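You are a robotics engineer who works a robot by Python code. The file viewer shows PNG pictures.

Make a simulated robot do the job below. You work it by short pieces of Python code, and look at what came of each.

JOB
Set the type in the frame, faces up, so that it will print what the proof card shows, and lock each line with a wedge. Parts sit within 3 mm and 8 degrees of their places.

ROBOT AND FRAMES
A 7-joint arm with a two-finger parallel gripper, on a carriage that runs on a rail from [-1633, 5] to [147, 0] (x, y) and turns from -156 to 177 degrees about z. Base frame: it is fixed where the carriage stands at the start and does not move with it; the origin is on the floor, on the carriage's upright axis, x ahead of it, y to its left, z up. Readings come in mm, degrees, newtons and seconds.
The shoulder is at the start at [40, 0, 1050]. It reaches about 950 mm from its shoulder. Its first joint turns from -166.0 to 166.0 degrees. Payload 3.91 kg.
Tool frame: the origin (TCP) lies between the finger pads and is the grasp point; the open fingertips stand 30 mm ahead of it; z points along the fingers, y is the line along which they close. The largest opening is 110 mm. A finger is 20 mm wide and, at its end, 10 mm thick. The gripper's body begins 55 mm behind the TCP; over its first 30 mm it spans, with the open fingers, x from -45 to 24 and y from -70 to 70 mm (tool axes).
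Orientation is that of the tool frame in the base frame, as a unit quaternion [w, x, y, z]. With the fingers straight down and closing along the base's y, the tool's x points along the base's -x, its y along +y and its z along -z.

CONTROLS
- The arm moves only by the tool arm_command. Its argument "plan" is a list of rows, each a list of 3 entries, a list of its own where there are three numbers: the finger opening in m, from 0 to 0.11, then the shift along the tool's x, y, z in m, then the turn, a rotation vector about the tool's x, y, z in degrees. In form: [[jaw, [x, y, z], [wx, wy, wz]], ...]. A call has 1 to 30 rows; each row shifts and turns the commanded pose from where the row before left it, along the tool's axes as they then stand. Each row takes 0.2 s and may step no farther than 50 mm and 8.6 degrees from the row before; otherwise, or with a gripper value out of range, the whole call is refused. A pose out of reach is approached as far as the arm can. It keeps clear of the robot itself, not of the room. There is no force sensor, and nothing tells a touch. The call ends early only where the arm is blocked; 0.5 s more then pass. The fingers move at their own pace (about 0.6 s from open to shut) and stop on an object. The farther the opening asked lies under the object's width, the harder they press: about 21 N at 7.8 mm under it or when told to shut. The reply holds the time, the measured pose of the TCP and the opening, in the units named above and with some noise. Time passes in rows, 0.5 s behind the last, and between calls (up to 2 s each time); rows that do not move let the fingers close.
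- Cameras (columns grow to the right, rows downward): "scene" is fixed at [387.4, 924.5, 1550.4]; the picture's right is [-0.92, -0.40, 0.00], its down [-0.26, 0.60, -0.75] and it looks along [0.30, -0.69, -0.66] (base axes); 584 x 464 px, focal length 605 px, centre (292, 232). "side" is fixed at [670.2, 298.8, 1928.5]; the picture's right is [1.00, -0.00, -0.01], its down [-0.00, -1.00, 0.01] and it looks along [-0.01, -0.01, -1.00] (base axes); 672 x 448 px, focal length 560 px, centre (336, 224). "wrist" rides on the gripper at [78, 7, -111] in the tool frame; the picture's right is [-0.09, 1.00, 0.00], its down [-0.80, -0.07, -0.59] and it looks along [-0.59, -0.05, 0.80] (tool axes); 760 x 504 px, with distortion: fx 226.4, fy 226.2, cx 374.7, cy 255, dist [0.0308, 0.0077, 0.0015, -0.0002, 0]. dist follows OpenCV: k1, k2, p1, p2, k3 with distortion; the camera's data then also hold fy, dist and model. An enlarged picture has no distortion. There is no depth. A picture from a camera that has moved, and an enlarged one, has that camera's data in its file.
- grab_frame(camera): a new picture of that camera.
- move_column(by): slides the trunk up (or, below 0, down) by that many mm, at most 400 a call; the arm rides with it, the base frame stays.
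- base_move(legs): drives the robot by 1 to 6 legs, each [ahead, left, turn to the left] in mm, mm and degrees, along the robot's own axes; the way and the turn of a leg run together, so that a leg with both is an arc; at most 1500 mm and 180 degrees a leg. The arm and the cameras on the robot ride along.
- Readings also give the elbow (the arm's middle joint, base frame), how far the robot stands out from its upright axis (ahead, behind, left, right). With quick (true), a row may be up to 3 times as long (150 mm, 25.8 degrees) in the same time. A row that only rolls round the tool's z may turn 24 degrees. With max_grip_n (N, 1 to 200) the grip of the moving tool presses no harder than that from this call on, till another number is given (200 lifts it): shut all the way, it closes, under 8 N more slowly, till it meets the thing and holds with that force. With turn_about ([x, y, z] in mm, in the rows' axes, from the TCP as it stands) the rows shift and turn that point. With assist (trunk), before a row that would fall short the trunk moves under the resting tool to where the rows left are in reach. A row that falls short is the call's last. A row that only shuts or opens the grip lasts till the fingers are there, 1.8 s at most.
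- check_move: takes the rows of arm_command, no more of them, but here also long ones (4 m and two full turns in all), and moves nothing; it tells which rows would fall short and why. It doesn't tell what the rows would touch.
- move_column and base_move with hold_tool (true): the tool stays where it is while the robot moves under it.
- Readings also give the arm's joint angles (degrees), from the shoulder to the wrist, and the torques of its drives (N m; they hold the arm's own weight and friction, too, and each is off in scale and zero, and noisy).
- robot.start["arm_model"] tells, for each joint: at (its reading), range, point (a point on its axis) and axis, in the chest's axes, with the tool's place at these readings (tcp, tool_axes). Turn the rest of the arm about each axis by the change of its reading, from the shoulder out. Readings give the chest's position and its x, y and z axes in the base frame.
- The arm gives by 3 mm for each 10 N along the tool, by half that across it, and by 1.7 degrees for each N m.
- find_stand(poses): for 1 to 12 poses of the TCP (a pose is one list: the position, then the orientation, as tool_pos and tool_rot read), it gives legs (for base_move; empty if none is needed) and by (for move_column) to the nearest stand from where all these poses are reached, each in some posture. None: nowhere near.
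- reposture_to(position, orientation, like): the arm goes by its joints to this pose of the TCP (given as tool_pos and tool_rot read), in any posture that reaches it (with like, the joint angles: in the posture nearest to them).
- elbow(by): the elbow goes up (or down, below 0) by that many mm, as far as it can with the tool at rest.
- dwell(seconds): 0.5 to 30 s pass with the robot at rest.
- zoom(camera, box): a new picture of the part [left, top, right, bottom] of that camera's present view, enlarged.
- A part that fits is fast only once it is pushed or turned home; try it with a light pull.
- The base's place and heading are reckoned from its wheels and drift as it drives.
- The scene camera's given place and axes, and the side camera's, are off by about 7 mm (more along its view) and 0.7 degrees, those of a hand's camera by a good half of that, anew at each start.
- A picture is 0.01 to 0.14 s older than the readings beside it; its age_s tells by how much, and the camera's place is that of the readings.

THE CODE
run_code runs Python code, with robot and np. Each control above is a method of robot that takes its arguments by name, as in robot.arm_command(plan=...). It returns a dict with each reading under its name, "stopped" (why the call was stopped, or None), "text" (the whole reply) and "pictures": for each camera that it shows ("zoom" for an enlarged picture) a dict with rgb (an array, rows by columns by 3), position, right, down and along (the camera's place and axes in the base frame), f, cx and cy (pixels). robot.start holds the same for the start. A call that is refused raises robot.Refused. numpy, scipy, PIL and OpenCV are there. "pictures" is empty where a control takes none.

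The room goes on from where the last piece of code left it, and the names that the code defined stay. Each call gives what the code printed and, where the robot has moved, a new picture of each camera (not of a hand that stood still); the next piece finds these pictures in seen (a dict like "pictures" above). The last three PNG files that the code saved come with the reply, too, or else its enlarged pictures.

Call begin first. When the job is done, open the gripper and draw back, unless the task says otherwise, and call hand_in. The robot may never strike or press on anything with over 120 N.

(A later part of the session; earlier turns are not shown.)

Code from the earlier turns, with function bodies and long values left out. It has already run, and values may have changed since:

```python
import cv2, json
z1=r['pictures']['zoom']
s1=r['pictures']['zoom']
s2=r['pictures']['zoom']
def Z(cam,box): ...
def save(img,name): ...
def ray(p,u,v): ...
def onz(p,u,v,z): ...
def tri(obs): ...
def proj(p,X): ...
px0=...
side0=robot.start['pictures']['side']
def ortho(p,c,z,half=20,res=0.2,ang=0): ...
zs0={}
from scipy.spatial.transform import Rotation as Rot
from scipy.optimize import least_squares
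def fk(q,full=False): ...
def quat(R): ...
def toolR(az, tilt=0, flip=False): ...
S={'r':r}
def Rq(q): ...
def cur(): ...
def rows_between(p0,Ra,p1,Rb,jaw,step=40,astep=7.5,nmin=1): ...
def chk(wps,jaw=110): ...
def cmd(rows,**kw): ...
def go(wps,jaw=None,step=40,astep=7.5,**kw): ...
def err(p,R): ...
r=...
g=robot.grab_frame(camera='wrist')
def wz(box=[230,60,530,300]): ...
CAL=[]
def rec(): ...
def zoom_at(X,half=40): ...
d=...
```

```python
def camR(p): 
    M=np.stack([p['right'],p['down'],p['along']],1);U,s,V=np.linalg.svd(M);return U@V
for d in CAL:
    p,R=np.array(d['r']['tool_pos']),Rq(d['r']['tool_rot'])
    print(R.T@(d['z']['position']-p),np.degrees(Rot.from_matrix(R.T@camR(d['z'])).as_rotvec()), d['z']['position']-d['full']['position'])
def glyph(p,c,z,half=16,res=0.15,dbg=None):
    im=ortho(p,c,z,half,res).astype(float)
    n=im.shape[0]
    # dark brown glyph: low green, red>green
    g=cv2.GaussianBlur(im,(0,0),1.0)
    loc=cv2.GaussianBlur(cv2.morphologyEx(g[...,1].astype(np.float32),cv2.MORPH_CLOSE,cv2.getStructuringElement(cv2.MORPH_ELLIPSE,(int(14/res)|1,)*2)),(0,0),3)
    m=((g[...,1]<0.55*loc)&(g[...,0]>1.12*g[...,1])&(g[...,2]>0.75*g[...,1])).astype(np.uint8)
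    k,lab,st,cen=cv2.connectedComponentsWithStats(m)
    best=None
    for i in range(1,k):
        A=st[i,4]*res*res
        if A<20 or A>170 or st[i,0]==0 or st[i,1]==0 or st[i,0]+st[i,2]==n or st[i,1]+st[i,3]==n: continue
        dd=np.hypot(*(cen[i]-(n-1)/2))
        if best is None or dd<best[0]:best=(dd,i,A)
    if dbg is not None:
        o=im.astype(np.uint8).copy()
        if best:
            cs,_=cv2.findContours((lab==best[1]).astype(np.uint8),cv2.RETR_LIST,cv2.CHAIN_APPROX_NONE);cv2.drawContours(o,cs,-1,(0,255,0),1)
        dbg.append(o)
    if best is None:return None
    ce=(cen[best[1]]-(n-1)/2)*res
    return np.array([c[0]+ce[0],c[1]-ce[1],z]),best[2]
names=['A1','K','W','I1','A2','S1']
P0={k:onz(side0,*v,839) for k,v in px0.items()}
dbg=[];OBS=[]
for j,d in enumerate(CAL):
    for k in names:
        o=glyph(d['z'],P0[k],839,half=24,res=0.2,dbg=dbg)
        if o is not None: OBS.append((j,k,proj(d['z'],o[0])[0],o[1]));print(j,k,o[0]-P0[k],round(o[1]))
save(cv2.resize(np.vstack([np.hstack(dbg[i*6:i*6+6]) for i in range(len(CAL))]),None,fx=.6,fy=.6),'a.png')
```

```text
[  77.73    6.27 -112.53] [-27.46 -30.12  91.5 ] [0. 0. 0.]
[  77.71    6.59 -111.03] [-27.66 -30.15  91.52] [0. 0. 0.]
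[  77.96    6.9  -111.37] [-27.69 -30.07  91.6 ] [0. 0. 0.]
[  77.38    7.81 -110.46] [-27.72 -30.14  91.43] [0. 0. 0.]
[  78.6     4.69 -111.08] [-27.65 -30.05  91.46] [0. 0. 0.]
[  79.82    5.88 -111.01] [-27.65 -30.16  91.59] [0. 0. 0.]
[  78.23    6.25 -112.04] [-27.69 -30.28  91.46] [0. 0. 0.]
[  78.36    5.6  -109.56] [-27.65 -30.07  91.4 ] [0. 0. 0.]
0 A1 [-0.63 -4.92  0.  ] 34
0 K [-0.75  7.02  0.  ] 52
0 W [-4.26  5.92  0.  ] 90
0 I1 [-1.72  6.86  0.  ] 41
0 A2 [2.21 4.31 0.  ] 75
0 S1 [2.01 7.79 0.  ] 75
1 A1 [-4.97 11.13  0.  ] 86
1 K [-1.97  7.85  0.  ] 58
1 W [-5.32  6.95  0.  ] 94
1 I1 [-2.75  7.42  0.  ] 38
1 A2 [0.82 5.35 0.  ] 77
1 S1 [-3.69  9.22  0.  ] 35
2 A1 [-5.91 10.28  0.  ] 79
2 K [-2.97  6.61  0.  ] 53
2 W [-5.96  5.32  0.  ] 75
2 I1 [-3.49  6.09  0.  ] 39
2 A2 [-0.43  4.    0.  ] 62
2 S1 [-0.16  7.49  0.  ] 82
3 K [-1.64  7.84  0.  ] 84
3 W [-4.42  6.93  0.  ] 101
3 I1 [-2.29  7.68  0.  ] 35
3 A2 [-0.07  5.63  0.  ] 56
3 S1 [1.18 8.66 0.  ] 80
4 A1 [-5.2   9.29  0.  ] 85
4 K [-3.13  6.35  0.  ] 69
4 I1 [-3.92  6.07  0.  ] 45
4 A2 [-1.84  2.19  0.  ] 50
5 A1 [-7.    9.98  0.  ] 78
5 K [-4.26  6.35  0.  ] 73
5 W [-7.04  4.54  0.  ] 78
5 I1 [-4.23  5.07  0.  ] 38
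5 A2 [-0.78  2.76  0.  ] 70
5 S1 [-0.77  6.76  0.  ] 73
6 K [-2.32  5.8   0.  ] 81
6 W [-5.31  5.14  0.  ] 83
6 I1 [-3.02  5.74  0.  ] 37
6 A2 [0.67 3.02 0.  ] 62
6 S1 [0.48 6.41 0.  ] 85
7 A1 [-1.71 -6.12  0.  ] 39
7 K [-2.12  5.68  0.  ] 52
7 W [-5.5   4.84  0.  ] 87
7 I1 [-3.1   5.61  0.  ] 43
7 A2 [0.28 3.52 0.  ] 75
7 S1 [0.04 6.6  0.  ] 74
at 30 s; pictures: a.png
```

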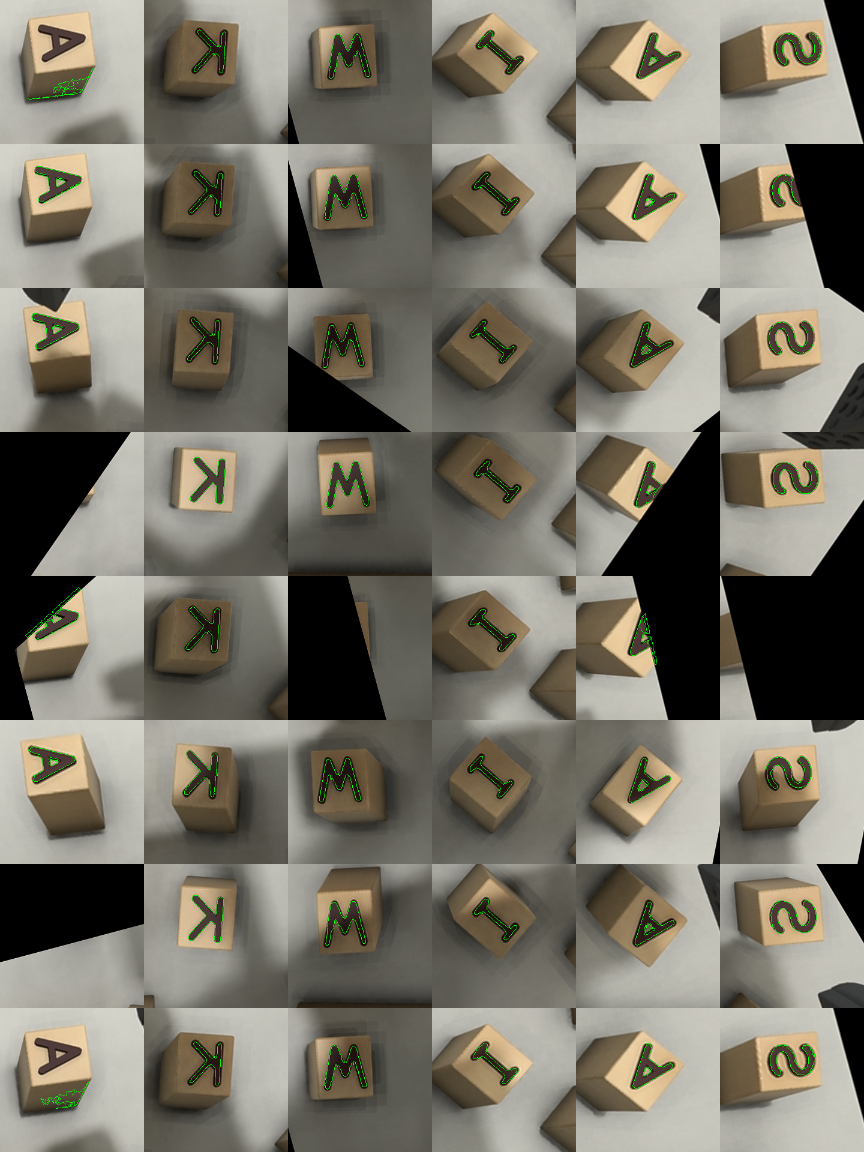

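```python
def gmask(im,res):
    g=cv2.GaussianBlur(im.astype(np.float32),(0,0),max(0.6,0.15/res))
    gs=cv2.GaussianBlur(im.astype(np.float32),(0,0),0.4/res)
    ch=(gs[...,0]+gs[...,2]+4)/(2*gs[...,1]+4)
    seed=((ch>1.10)&(gs[...,1]<110)&(gs[...,1]>4)).astype(np.uint8)
    seed=cv2.morphologyEx(seed,cv2.MORPH_OPEN,np.ones((3,3)))
    near=cv2.dilate(seed,cv2.getStructuringElement(cv2.MORPH_ELLIPSE,(int(1.6/res)|1,)*2))
    ring=(cv2.dilate(near,cv2.getStructuringElement(cv2.MORPH_ELLIPSE,(int(1.6/res)|1,)*2))-near).astype(np.float32)
    sg=3/res
    wood=cv2.GaussianBlur(g[...,1]*ring,(0,0),sg)/(cv2.GaussianBlur(ring,(0,0),sg)+1e-6)
    ink=cv2.GaussianBlur(g[...,1]*seed,(0,0),sg)/(cv2.GaussianBlur(seed.astype(np.float32),(0,0),sg)+1e-6)
    return ((g[...,1]<0.5*(wood+ink))&(near>0)).astype(np.uint8)
def glyph(p,c,z,half=16,res=0.15,dbg=None,ret=False):
    im=ortho(p,c,z,half,res);n=im.shape[0]
    m=gmask(im,res)
    bad=cv2.dilate((im.max(2)==0).astype(np.uint8),np.ones((9,9)))
    k,lab,st,cen=cv2.connectedComponentsWithStats(m)
    best=None
    for i in range(1,k):
        A=st[i,4]*res*res
        if A<30 or A>170 or st[i,0]==0 or st[i,1]==0 or st[i,0]+st[i,2]==n or st[i,1]+st[i,3]==n or bad[lab==i].any(): continue
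        dd=np.hypot(*(cen[i]-(n-1)/2))
        if best is None or dd<best[0]:best=(dd,i,A)
    if dbg is not None:
        o=im.astype(np.uint8).copy()
        if best:
            cs,_=cv2.findContours((lab==best[1]).astype(np.uint8),cv2.RETR_LIST,cv2.CHAIN_APPROX_NONE);cv2.drawContours(o,cs,-1,(0,255,0),1)
        dbg.append(o)
    if best is None:return None
    ce=(cen[best[1]]-(n-1)/2)*res
    return np.array([c[0]+ce[0],c[1]-ce[1],z]),best[2]
dbg=[];OBS=[]
for j,d in enumerate(CAL):
    for k in names:
        o=glyph(d['z'],P0[k]+[-2,6,0],839,half=18,res=0.15,dbg=dbg)
        if o is not None: OBS.append((j,k,proj(d['z'],o[0])[0],o[1]))
save(cv2.resize(np.vstack([np.hstack(dbg[i*6:i*6+6]) for i in range(len(CAL))]),None,fx=.6,fy=.6),'a.png')
def corr(p,x):
    q=dict(p);Rc=camR(p);Rn=Rc@Rot.from_rotvec(np.radians(x[3:6])).as_matrix()
    q['position']=p['position']+Rc@x[:3];q['right'],q['down'],q['along']=Rn.T;return q
def res(x):
    X={k:x[6+3*i:9+3*i] for i,k in enumerate(names)};o=[]
    for j,k,uv,A in OBS:
        q=corr(CAL[j]['z'],x[:6]);o+=list((proj(q,X[k])[0]-uv)/q['f']*np.linalg.norm(X[k]-q['position']))
    return np.r_[o,x[:3]/4*0.2,x[3:6]/0.4*0.2]
s=least_squares(res,np.r_[np.zeros(6),np.concatenate([P0[k] for k in names])],loss='soft_l1',f_scale=0.3)
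print(s.x[:6],s.x[6:].reshape(-1,3));rr=res(s.x)[:-6].reshape(-1,2)
for o,e in zip(OBS,rr):print(o[0],o[1],round(o[3]),e)
print(rr.std())
```

```text
[-4.74 -0.72  3.95  0.05  1.    0.25] [[601.4  403.33 842.8 ]
 [632.61 359.15 840.49]
 [603.13 316.08 840.36]
 [677.6  335.88 840.42]
 [720.39 318.75 840.77]
 [727.84 363.44 840.35]]
0 A1 90 [ 0.05 -0.73]
0 K 92 [ 0.36 -1.18]
0 W 113 [ 0.66 -1.44]
0 I1 68 [ 0.22 -1.09]
0 A2 91 [-0.   -0.95]
0 S1 106 [ 0.06 -1.39]
1 A1 91 [-0.66  0.13]
1 K 93 [-0.51 -0.33]
1 W 111 [-0.34 -0.64]
1 I1 69 [-0.7  -0.15]
1 A2 94 [-1.04  0.08]
2 A1 92 [ 0.06 -0.45]
2 K 90 [ 0.04 -0.43]
2 I1 66 [-0.01 -0.49]
2 A2 89 [-0.54 -0.41]
2 S1 102 [-0.27 -0.38]
3 K 86 [-1.01  0.71]
3 W 108 [-1.51  0.49]
3 I1 66 [-1.35  0.63]
3 S1 103 [-1.89  0.12]
4 K 97 [1.15 0.01]
4 I1 72 [ 0.44 -0.03]
5 A1 96 [-0.09  0.08]
5 K 93 [-0.39  0.17]
5 W 120 [-0.64  0.15]
5 I1 65 [-0.1   0.16]
5 A2 84 [0.03 0.46]
5 S1 99 [-0.24  0.55]
6 K 85 [0.87 0.1 ]
6 W 116 [0.26 0.07]
6 I1 65 [0.58 0.01]
6 A2 93 [-0.02 -0.22]
6 S1 97 [-0.01 -0.12]
7 A1 88 [0.99 1.28]
7 K 90 [1.04 0.61]
7 W 113 [1.29 0.29]
7 I1 68 [0.73 0.69]
7 A2 90 [0.4  0.82]
7 S1 104 [0.54 0.44]
0.6675128201120069
at 30 s; pictures: a.png
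```

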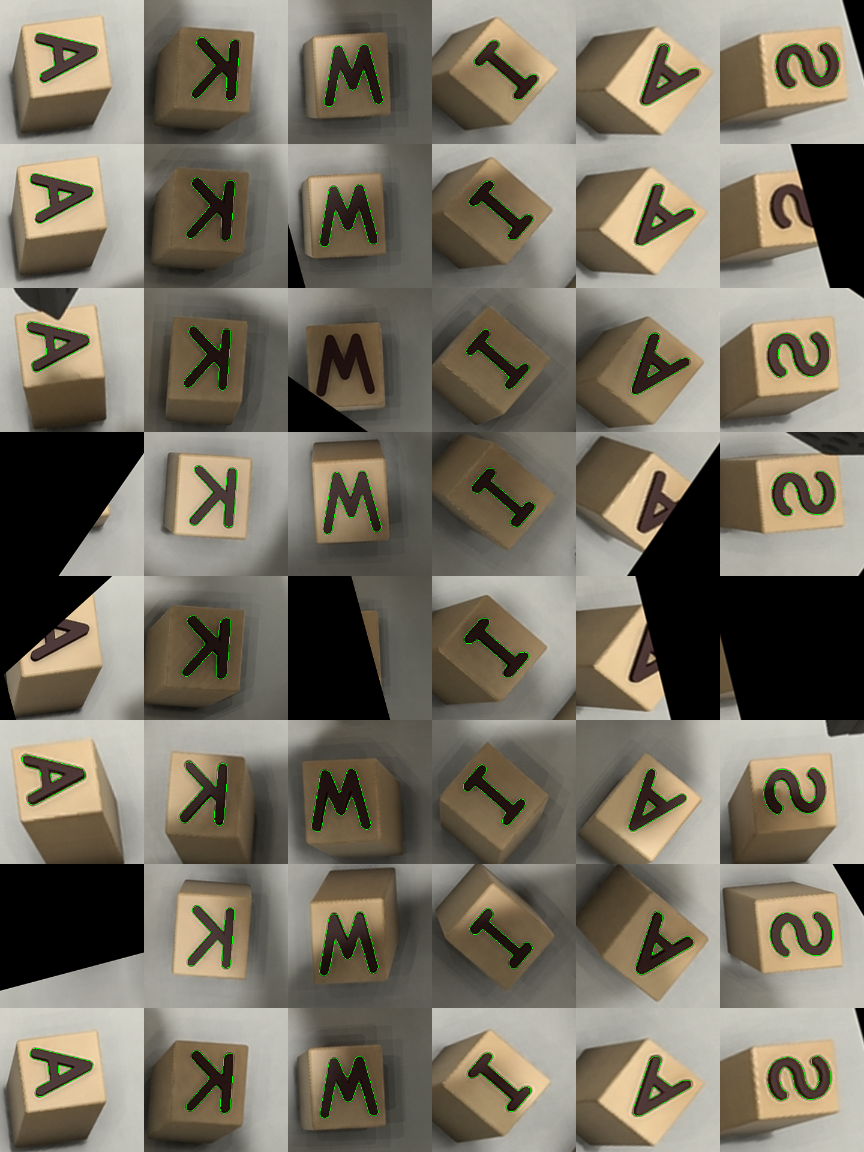

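```python
box=[270,100,500,290]
ref=Z('wrist',box)
def shift():
    p=Z('wrist',box);q=dict(ref);q['rgb']=p['rgb']
    o=[glyph(q,P0[k]+[-2,6,0],839,half=18) for k in ['K','W','I1','A2']]
    return np.array([a[0][:2] if a else [np.nan]*2 for a in o]),p
g0,_=shift();p_,R_=cur()
def rel(dp,n=1):
    return cmd([[S['jaw']/1000,(np.array(dp)/1000/n).tolist(),[0,0,0]]]*n)
tot=np.zeros(3)
for dp in [[0,0,0],[0,0,0],[0,0,0],[0,1,0],[0,1,0],[0,1,0],[0,-1,0],[0,-1,0],[0,-1,0],[0,.3,0],[0,.3,0],[0,-.3,0],[0,-.3,0],[1,0,0],[1,0,0],[-1,0,0],[-1,0,0],[0,0,-20],[0,0,20],[0,0,-20],[0,0,20],[0,20,0],[0,-20,0],[0,0,0]]:
    r=rel(dp);tot+=dp;g,p=shift()
    m=-np.nanmean(g-g0,0)
    print(tot,'img',(R_.T@np.r_[m,0])[:2],'read',R_.T@(np.array(r['tool_pos'])-p_),'cam',R_.T@(p['position']-ref['position']))
```

```text
[0. 0. 0.] img [0.04 0.02] read [0. 0. 0.] cam [-0.03  0.09  0.  ]
[0. 0. 0.] img [0.06 0.01] read [0. 0. 0.] cam [0. 0. 0.]
[0. 0. 0.] img [0.05 0.03] read [0. 0. 0.] cam [-0.03  0.09  0.  ]
[0. 1. 0.] img [-0.01  0.72] read [-0.64  0.3   0.3 ] cam [-1.37  1.41 -0.9 ]
[0. 2. 0.] img [0.81 2.44] read [-0.2   2.27 -0.4 ] cam [ 0.4   3.56 -1.1 ]
[0. 3. 0.] img [0.84 3.37] read [-0.38  4.23 -0.  ] cam [ 2.02  4.36 -0.41]
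[0. 2. 0.] img [0.93 3.05] read [-0.23  3.54  0.8 ] cam [-0.62  2.86 -0.2 ]
[0. 1. 0.] img [0.84 2.  ] read [0.04 1.93 1.3 ] cam [-0.17  2.49 -0.5 ]
[0. 0. 0.] img [0.71 0.83] read [-0.13  0.06  0.8 ] cam [ 0.75  0.28 -0.7 ]
[0.  0.3 0. ] img [0.65 0.41] read [-0.16  0.15  0.8 ] cam [ 0.84  0.31 -0.7 ]
[0.  0.6 0. ] img [0.67 0.48] read [-0.07  0.19  0.8 ] cam [ 0.81  0.4  -0.7 ]
[0.  0.3 0. ] img [0.33 1.36] read [-1.41 -0.52  1.  ] cam [-0.11  1.45 -1.5 ]
[0. 0. 0.] img [0.32 0.36] read [-1.5  0.3  0.5] cam [-1.5  0.3 -0.6]
[1. 0. 0.] img [1.71 0.32] read [ 0.7  -0.17  0.9 ] cam [1.63 1.66 0.5 ]
[2. 0. 0.] img [2.41 0.6 ] read [ 2.26  1.68 -0.51] cam [ 1.33  1.02 -1.3 ]
[1. 0. 0.] img [1.51 0.79] read [-0.1   1.14  0.2 ] cam [ 0.07  0.67 -1.3 ]
[0. 0. 0.] img [0.44 0.81] read [0.55 0.84 0.6 ] cam [-0.99  0.38 -0.3 ]
[  0.   0. -20.] img [-8.   -0.96] read [  0.18  -0.89 -18.7 ] cam [ -0.9    0.31 -20.6 ]
[0. 0. 0.] img [1.45 0.87] read [1.6  1.44 0.4 ] cam [0.72 1.22 0.1 ]
[  0.   0. -20.] img [-8.05 -0.13] read [ -0.01  -0.1  -20.8 ] cam [  0.     1.61 -21.4 ]
[0. 0. 0.] img [-0.86  1.71] read [-0.5   0.78  1.3 ] cam [-3.65  2.39  0.01]
code14:14: RuntimeWarning: Mean of empty slice
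  m=-np.nanmean(g-g0,0)
[ 0. 20.  0.] img [nan nan] read [-1.88 23.39 -1.5 ] cam [-2.41 21.91 -2.4 ]
[0. 0. 0.] img [0.09 1.73] read [-0.47  1.    0.  ] cam [-0.93  1.36 -2.  ]
[0. 0. 0.] img [-0.14  1.23] read [-0.45  1.22 -0.1 ] cam [-0.85  1.71 -2.1 ]
at 42 s; pictures: scene, wrist, side, 154_zoom.png, 156_zoom.png, 158_zoom.png
```

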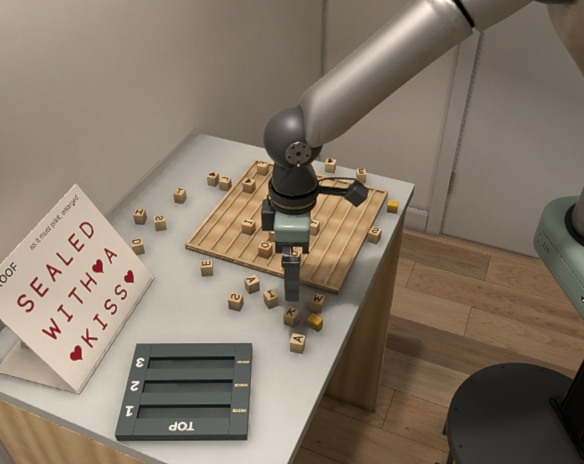

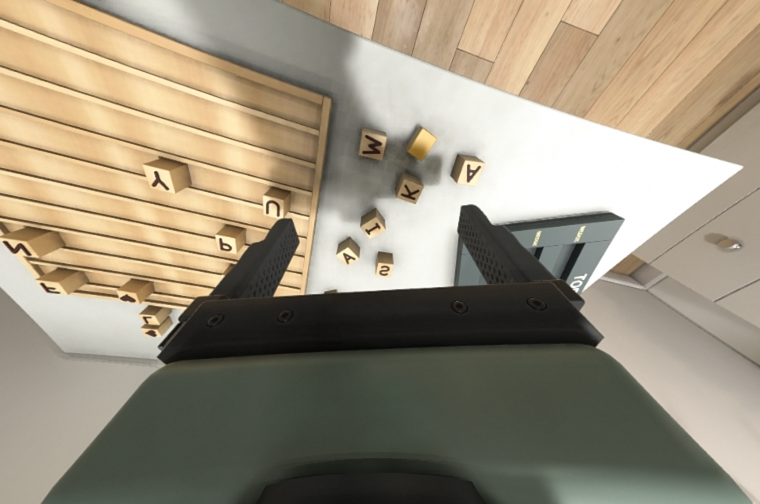

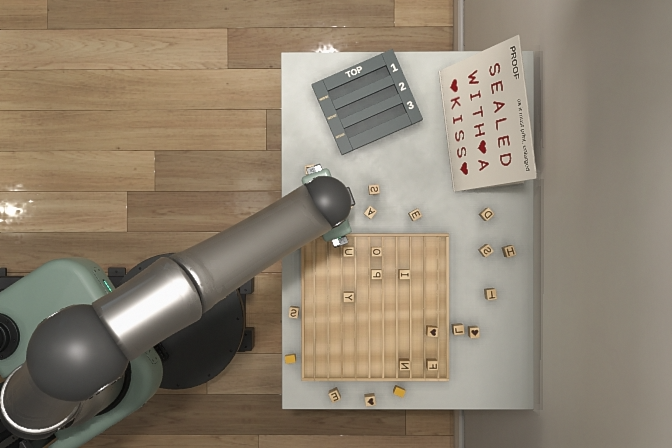

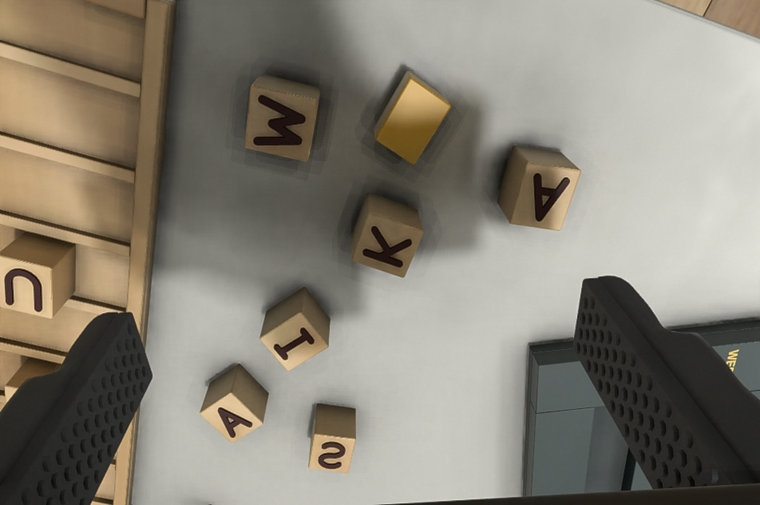

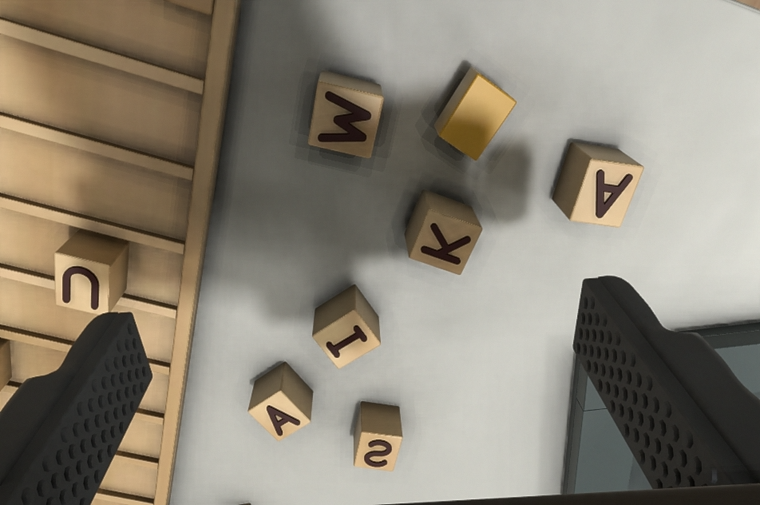

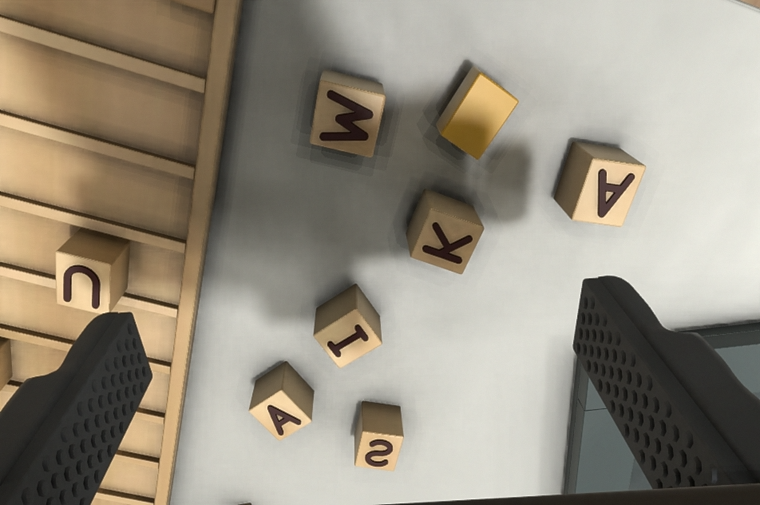

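```python
def jaw(w,n=1,**kw):
    S['jaw']=w;return cmd([[w/1000,[0,0,0],[0,0,0]]]*n,**kw)
go([([640,330,945],toolR(23.5,0))])
FB=[300,160,460,266]
F={}
for w in [60,20]:
    r=jaw(w);robot.dwell(seconds=0.5);F[w]=Z('wrist',FB);print(r['finger_gap'])
scene0=robot.start['pictures']['scene']
u,v=proj(scene0,np.array([640,330,935.]))[0]
sz=Z('scene',[int(u-45),int(v-45),int(u+45),int(v+27)])
save(F[60]['rgb'],'a.png');save(F[20]['rgb'],'b.png');save(sz['rgb'],'c.png')
print({k:v for k,v in F[20].items() if k!='rgb'})
```

```text
60.2
19.9
{'position': array([ 564.9,  301.2, 1054.7]), 'right': array([-0.32,  0.95,  0.  ]), 'down': array([0.76, 0.26, 0.6 ]), 'along': array([ 0.56,  0.19, -0.8 ]), 'f': 1079.6, 'cx': 354.8, 'cy': 451.8, 'age_s': 0.088}
at 45 s; pictures: scene, wrist, side, a.png, b.png, c.png
```

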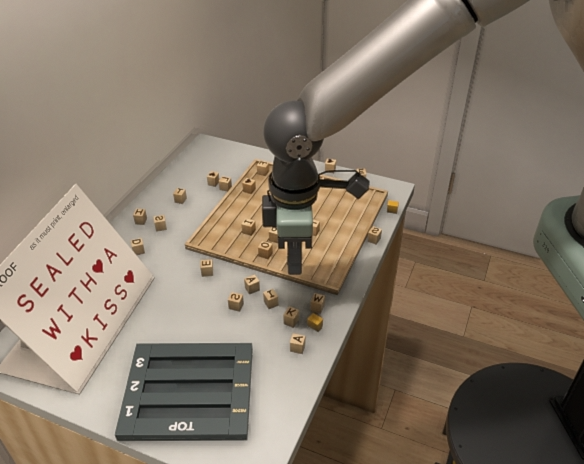

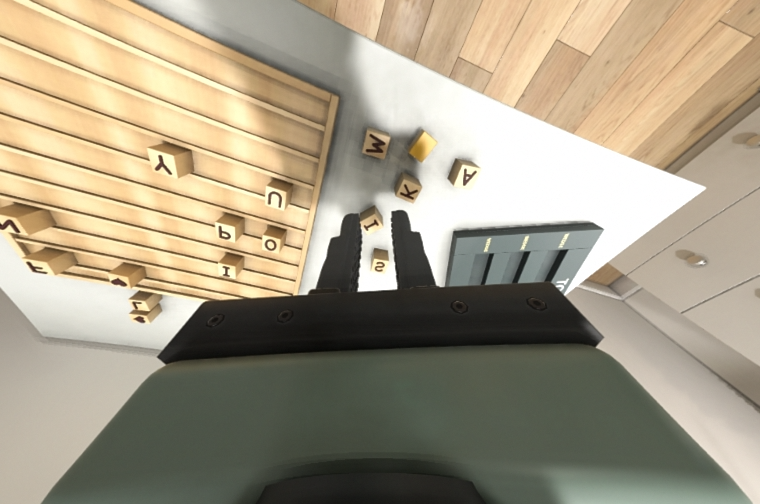

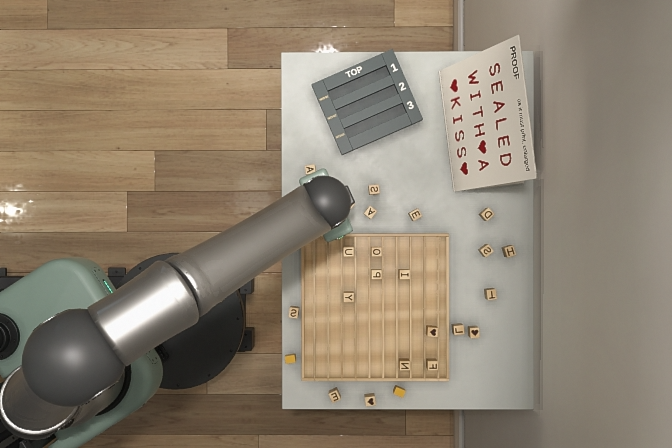

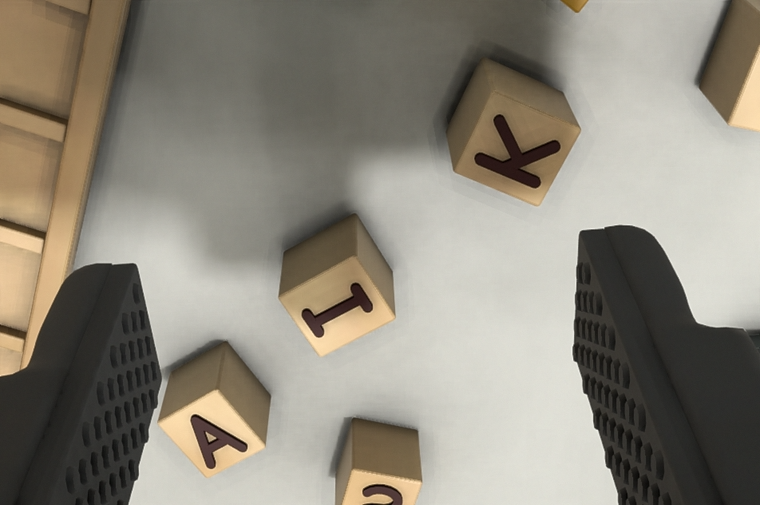

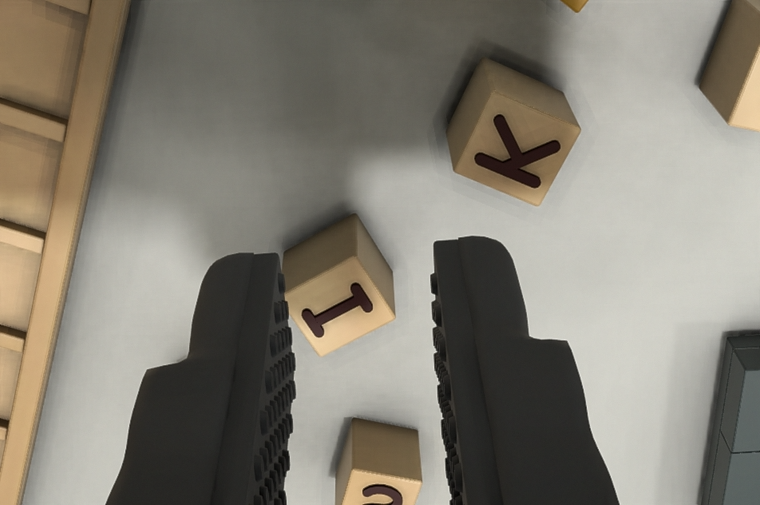

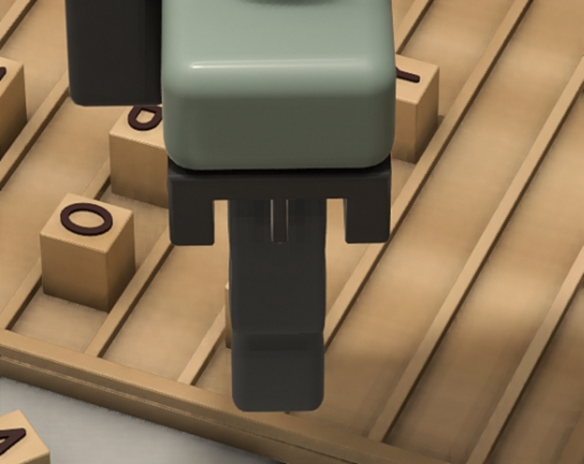

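```python
jaw(110)
FR=[]
for p,az,t in [([690,500,925],23.5,0),([720,535,905],23.5,22),([690,555,915],23.5,10),([680,500,915],60,5),([700,530,915],-20,15)]:
    pp,RR=np.array(p,float),toolR(az,t)
    print(chk([(pp,RR)]))
    go([(pp,RR)])
    d=rec();d['z']=zoom_at([715,530,832],95);FR.append(d)
    print(p,az,t,err(*S['cmd']),S['r']['joint angles'],S['r']['chest position'])
for i,n in zip([0,1,3],'abc'):save(FR[i]['z']['rgb'],n+'.png')
```

```text
every row is in reach
[690, 500, 925] 23.5 0 (array([-2.5, -2.2, -3.1]), array([0.  , 0.  , 0.27])) [-11.5, 58.2, -1.3, 52.3, 1.3, 69.4, 19.2] [151.8, -1.7, 1050.9]
every row is in reach
[720, 535, 905] 23.5 22 (array([-1.3, -0.4, -3.1]), array([-0.  ,  0.32,  0.38])) [-17.0, 56.0, -7.0, 62.8, -3.7, 41.3, 25.3] [151.8, -1.7, 1050.9]
every row is in reach
[690, 555, 915] 23.5 10 (array([-0.8, -1.2, -1.5]), array([ 0.02, -0.08,  0.25])) [-16.6, 60.7, -3.7, 49.6, -0.9, 60.6, 24.3] [151.8, -1.7, 1050.9]
every row is in reach
[680, 500, 915] 60 5 (array([-1. , -2.9,  0. ]), array([ 0.06,  0.4 , -0.02])) [-7.4, 54.0, 6.8, 62.4, -4.5, 59.2, -14.0] [151.8, -1.7, 1050.9]
every row is in reach
[700, 530, 915] -20 15 (array([-2.2, -1.8, -2.2]), array([-0.02,  0.31,  0.24])) [-23.2, 61.9, -18.1, 49.8, 2.5, 64.0, 66.7] [151.8, -1.7, 1050.9]
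at 55 s; pictures: scene, wrist, side, a.png, b.png, c.png
```

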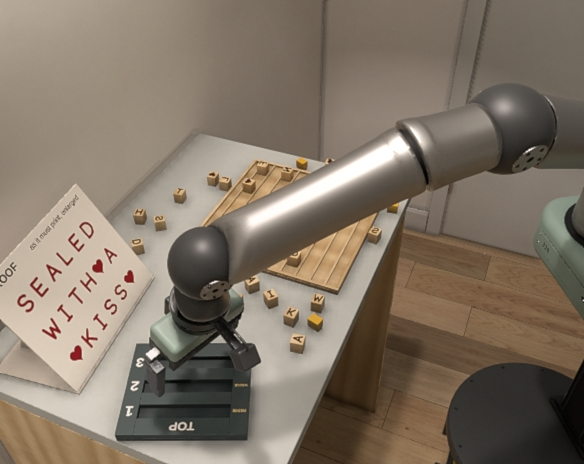

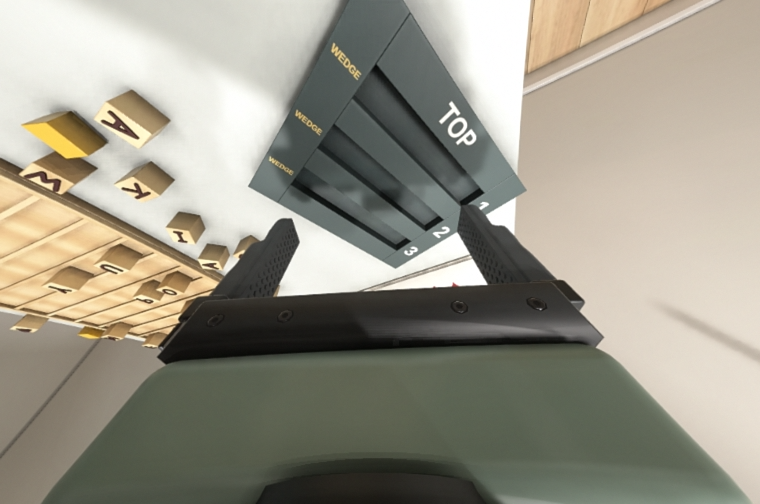

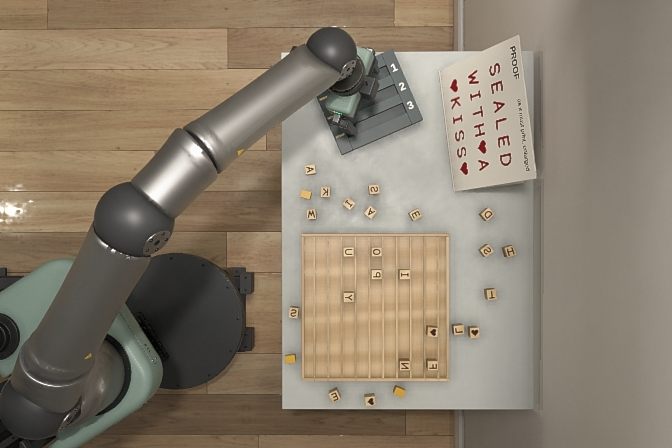

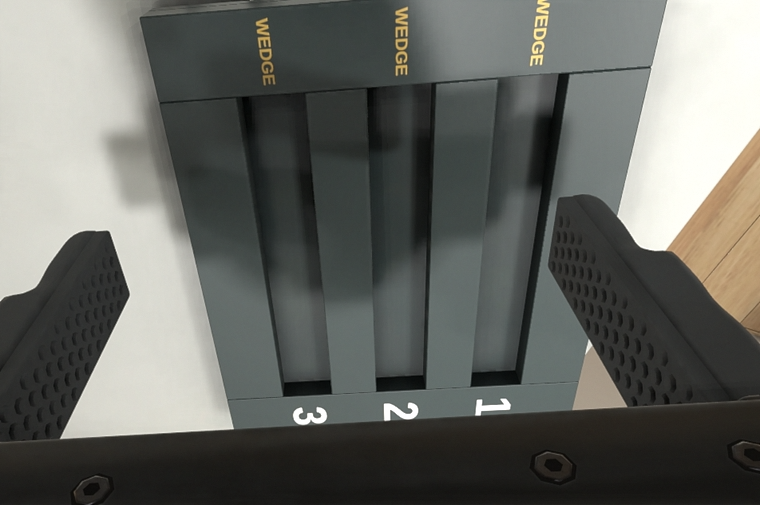

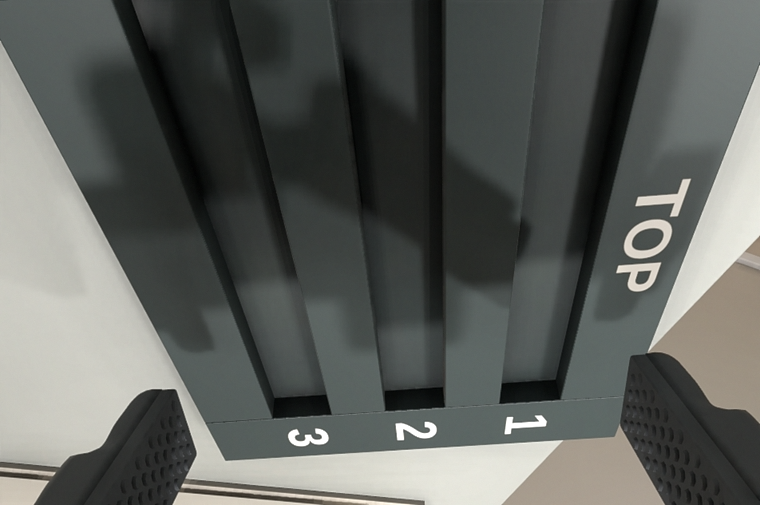

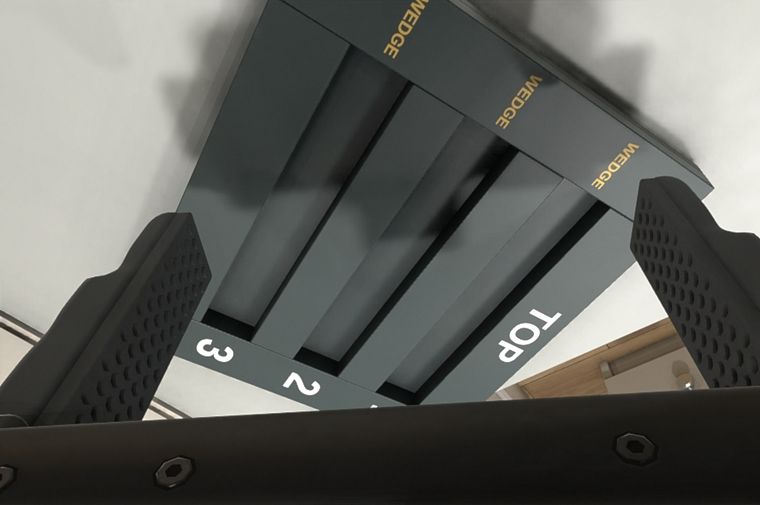

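```python
HE=np.array([-2.,-0.7,3.3,0.05,0.4,0.25])
def gam(im,g=0.6): return (255*(im/255.)**g).astype(np.uint8)
o=[gam(ortho(corr(FR[i]['z'],HE),[715,535],832,(95,85),0.3,23.5)) for i in (0,1,3,4)]
save(np.vstack([np.hstack(o[:2]),np.hstack(o[2:])]),'a.png')
save(gam(ortho(z1,[718,530],832,(95,85),0.2,23.5)),'b.png')
```

```text
at 55 s; pictures: a.png, b.png
```

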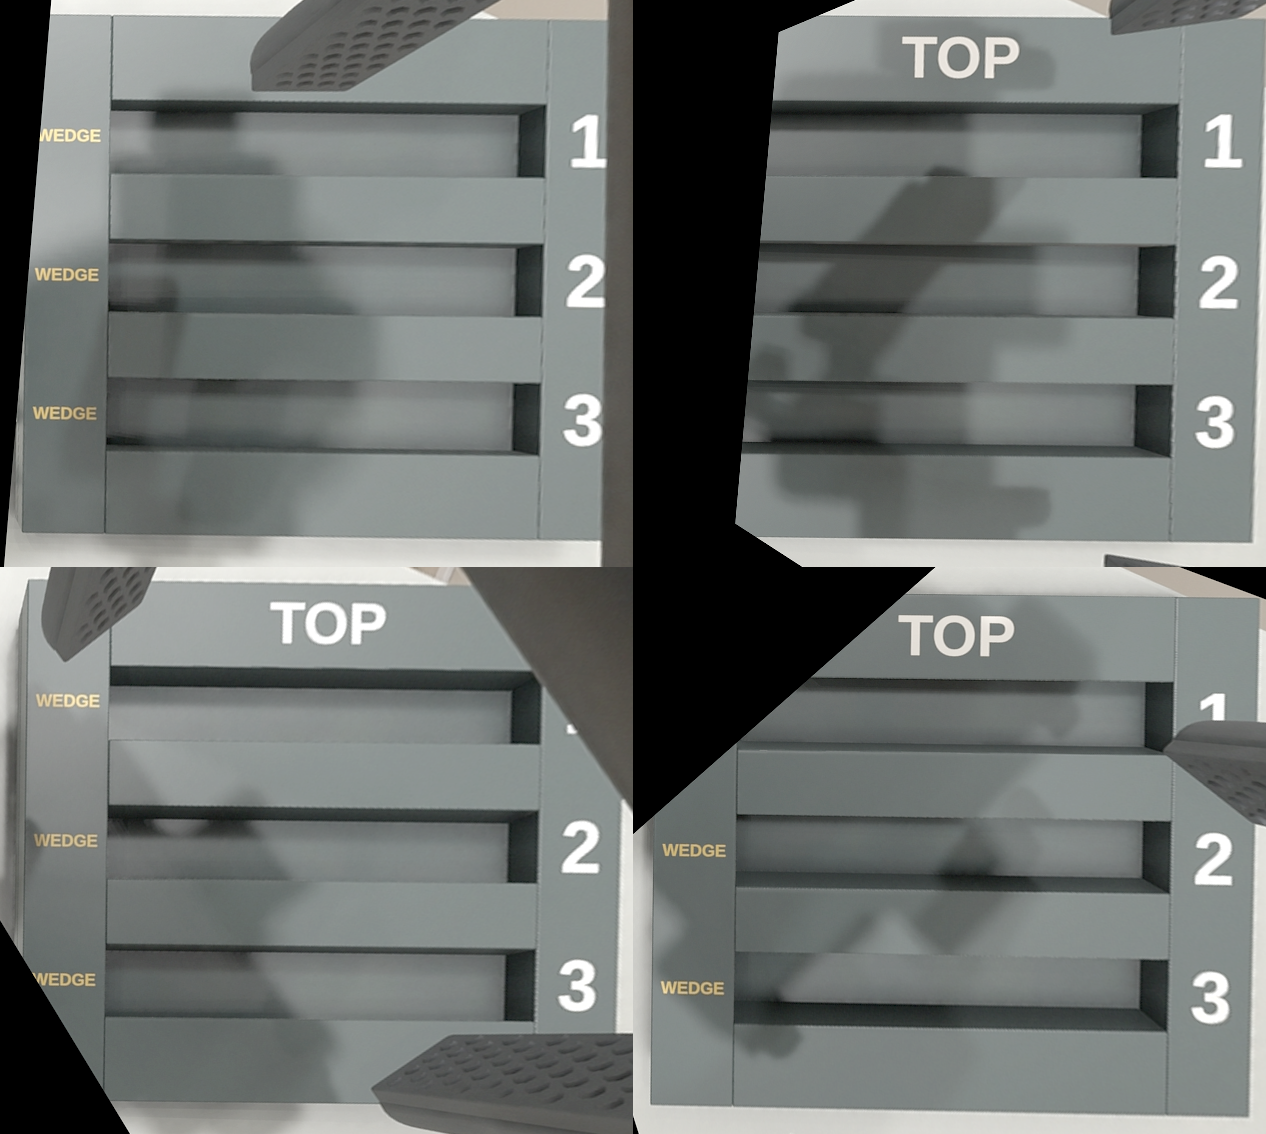

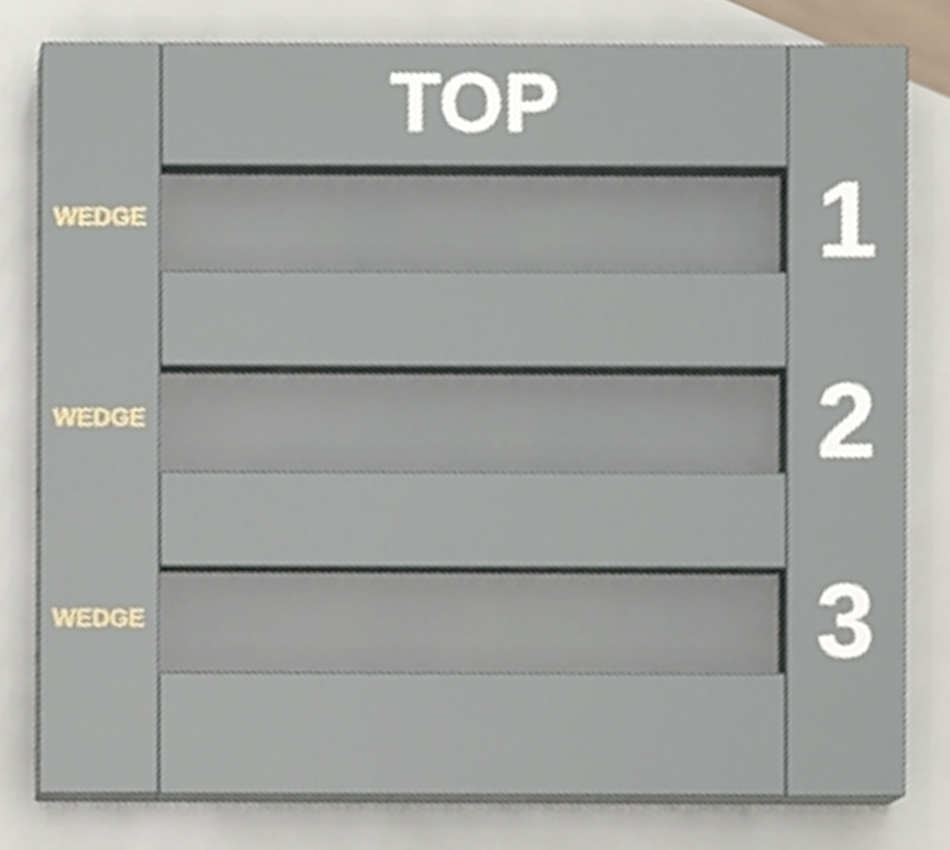

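```python
def o2w(c,z,hxy,res,ang,px):
    nx,ny=int(round(2*hxy[0]/res)),int(round(2*hxy[1]/res))
    gx=(px[0]-(nx-1)/2)*res;gy=-(px[1]-(ny-1)/2)*res
    ca,sa=np.cos(np.radians(ang)),np.sin(np.radians(ang))
    return np.array([c[0]+ca*gx-sa*gy,c[1]+sa*gx+ca*gy,z])
# frame model: origin at centre of slot 2, top plane. fp=[x,y,z,ang,Ls,w,pitch,mu,mv,depth]
def fw(fp,uvw):
    uvw=np.atleast_2d(uvw).astype(float);a=np.radians(fp[3]);ca,sa=np.cos(a),np.sin(a)
    return np.stack([fp[0]+ca*uvw[:,0]-sa*uvw[:,1],fp[1]+sa*uvw[:,0]+ca*uvw[:,1],fp[2]+uvw[:,2]],1)
def fpt(fp,n):
    Ls,w,pi,mu,mv=fp[4:9]
    su=-1 if n[2]=='l' else 1;sv=1 if n[1]=='t' else -1
    if n[0]=='o':return fw(fp,[su*(Ls/2+mu),sv*(pi+w/2+mv),0])[0]
    return fw(fp,[su*Ls/2,(2-int(n[0]))*pi+sv*w/2,0])[0]
man={0:{'1tl':(112,100),'1tr':(546,105),'3bl':(106,446),'3br':(540,455),'obl':(22,532)},
1:{'1tr':(1179-633,104),'3br':(1171-633,459),'obr':(1252-633,542)},
3:{'1tl':(110,666-567),'3br':(533,1022-567),'otl':(28,580-567),'2tr':(538,810-567)},
4:{'3bl':(735-633,1023-567),'3br':(1167-633,1031-567),'obl':(651-633,1104-567),'obr':(1249-633,1117-567),'1tr':(1174-633,682-567)}}
FO=[]
for i,dd in man.items():
    for n,px in dd.items():
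        FO.append((('F',i),FR[i]['z'],n,proj(corr(FR[i]['z'],HE),o2w([715,535],832,(95,85),0.3,23.5,px))[0]))
for n,px in {'1tl':(162,164),'1tr':(788,166),'3bl':(159,672),'3br':(786,674),'otl':(42,43),'otr':(907,46),'obr':(905,797),'obl':(39,793)}.items():
    FO.append(('side',z1,n,proj(z1,o2w([718,530],832,(95,85),0.2,23.5,px))[0]))
for n,px in {'otl':(518,384),'otr':(35,387),'obr':(115,53),'obl':(537,51)}.items():
    FO.append(('scene',s1,n,np.array(px,float)))
GO=[(('C',j),CAL[j]['z'],k,uv) for j,k,uv,A in OBS]
for k in names:
    o=glyph(zs0[k],P0[k],839,half=16);GO.append(('side',zs0[k],k,proj(zs0[k],o[0])[0]))
    o=glyph(s2,P0[k],839,half=18)
    if o: GO.append(('scene',s2,k,proj(s2,o[0])[0]))
for i in range(5):
    for k in names:
        o=glyph(corr(FR[i]['z'],HE),P0[k]+[-2,6,0],840.5,half=18)
        if o: GO.append((('F',i),FR[i]['z'],k,proj(corr(FR[i]['z'],HE),o[0])[0]));print('F',i,k)
# nominal camera in tool
alld=CAL+FR
tc=np.mean([Rq(d['r']['tool_rot']).T@(d['z']['position']-d['r']['tool_pos']) for d in alld],0)
Rc=Rot.from_matrix([Rq(d['r']['tool_rot']).T@camR(d['z']) for d in alld]).mean().as_matrix()
print(tc,Rc)
def camtool(p,he):
    q=dict(p);q['position']=tc;q['right'],q['down'],q['along']=Rc.T;return corr(q,he)
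FING=[(F[60],-31.1,(135,264)),(F[60],31.1,(580,230)),(F[20],-10.95,(277,253)),(F[20],10.95,(434,241))]
views=[('C',j) for j in range(len(CAL))]+[('F',j) for j in range(len(FR))]
def getd(v): return (CAL if v[0]=='C' else FR)[v[1]]
def viewcam(p,v,x):
    if v=='side':return corr(p,x['side'])
    if v=='scene':return corr(p,x['scene'])
    d=getd(v);Rt=camR(p)@Rc.T
    pt=0.5*(np.array(d['r']['tool_pos'])+p['position']-Rt@tc)
    e=x['v'][views.index(v)];Rt=Rot.from_rotvec(np.radians(e[3:])).as_matrix()@Rt
    q=dict(p);q['position']=pt+e[:3]+Rt@tc;q['right'],q['down'],q['along']=(Rt@Rc).T
    return corr(q,x['he'])
def unp(x):
    return dict(he=x[:6],side=x[6:12],scene=x[12:18],fp=x[18:28],G={k:np.r_[x[28+2*i:30+2*i],x[40]] for i,k in enumerate(names)},v=x[41:].reshape(-1,6))
def rpx(q,X,uv): return (proj(q,X)[0]-uv)/q['f']*np.linalg.norm(X-q['position'])
def resB(xx,parts=False):
    x=unp(xx);a=[];b=[];c=[]
    for v,p,n,uv in FO:a+=list(rpx(viewcam(p,v,x),fpt(x['fp'],n),uv)/0.3)
    for v,p,k,uv in GO:b+=list(rpx(viewcam(p,v,x),x['G'][k],uv)/0.2)
    for p,y,uv in FING:c+=list(rpx(camtool(p,x['he']),np.array([9.7,y,29.7]),uv)/0.3)
    pr=np.r_[x['he']/[4,4,4,.4,.4,.4],x['side']/[7,7,12,.7,.7,.7],x['scene']/[7,7,12,.7,.7,.7],(x['v']/[.55,.55,.55,.08,.08,.08]).ravel(),(x['fp'][9]-10)/5]
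    return (np.array(a),np.array(b),np.array(c)) if parts else np.r_[a,b,c,pr]
x0=np.r_[HE,np.zeros(12),[715,535,834,23,126,21.5,40.3,24,24,10],np.concatenate([P0[k][:2] for k in names]),840,np.zeros(6*len(views))]
sB=least_squares(resB,x0,loss='soft_l1',x_scale='jac');X=unp(sB.x)
for k,v in X.items():print(k,v)
for a_ in resB(sB.x,True):print(a_.std(),np.abs(a_).max())
print(np.sqrt(np.diag(np.linalg.inv(sB.jac.T@sB.jac)))[:41])
```

```text
[  78.17    6.43 -111.45] [[-0.09 -0.8  -0.59]
 [ 1.   -0.07 -0.05]
 [-0.   -0.59  0.8 ]]
he [-0.91  0.32  4.85  0.21  0.21 -0.38]
side [-0.61 -2.92 -1.2   0.12 -0.18  0.13]
scene [ 0.32  0.68 -9.57 -0.05  0.37  0.73]
fp [713.72 535.09 837.26  23.1  124.84  21.66  39.7   23.91  24.28  10.  ]
G {'A1': array([601.6 , 403.27, 843.07]), 'K': array([632.52, 359.04, 843.07]), 'W': array([603.86, 316.56, 843.07]), 'I1': array([676.95, 336.46, 843.07]), 'A2': array([719.46, 319.79, 843.07]), 'S1': array([726.42, 363.77, 843.07])}
v [[-0.45  0.24 -0.04  0.01  0.    0.  ]
 [ 0.19 -0.61  0.44 -0.01 -0.01 -0.01]
 [-0.37 -0.07 -0.05 -0.    0.01 -0.01]
 [ 0.13 -0.83  0.1  -0.01 -0.   -0.02]
 [-0.04 -0.34  0.06 -0.01 -0.    0.01]
 [ 0.54  0.26 -0.59  0.   -0.03  0.04]
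 [-0.18  0.04  0.22  0.01  0.   -0.  ]
 [ 0.36  0.84  0.08  0.02 -0.   -0.04]
 [-0.09  0.35 -0.24  0.01  0.03  0.01]
 [ 0.21 -0.3  -0.09 -0.01 -0.01 -0.02]
 [-0.    0.    0.    0.    0.    0.  ]
 [-0.38  0.3  -0.08  0.01  0.02  0.  ]
 [ 0.08 -0.06  0.08 -0.02 -0.01  0.04]]
0.591652524174449 3.0090221934787253
0.2531625620522094 0.6906454048616018
0.3361283793303106 0.6454070101948889
[0.42 0.35 0.59 0.11 0.14 0.11 5.25 4.94 2.77 0.26 0.28 0.12 2.72 2.45 2.26 0.14 0.16 0.12 0.47 0.43 0.65 0.13 0.38 0.76 0.42 0.14 0.16 5.   0.33
 0.33 0.3  0.27 0.34 0.33 0.31 0.28 0.36 0.33 0.36 0.3  0.62]
at 55 s; pictures: none, as the robot has not moved
```

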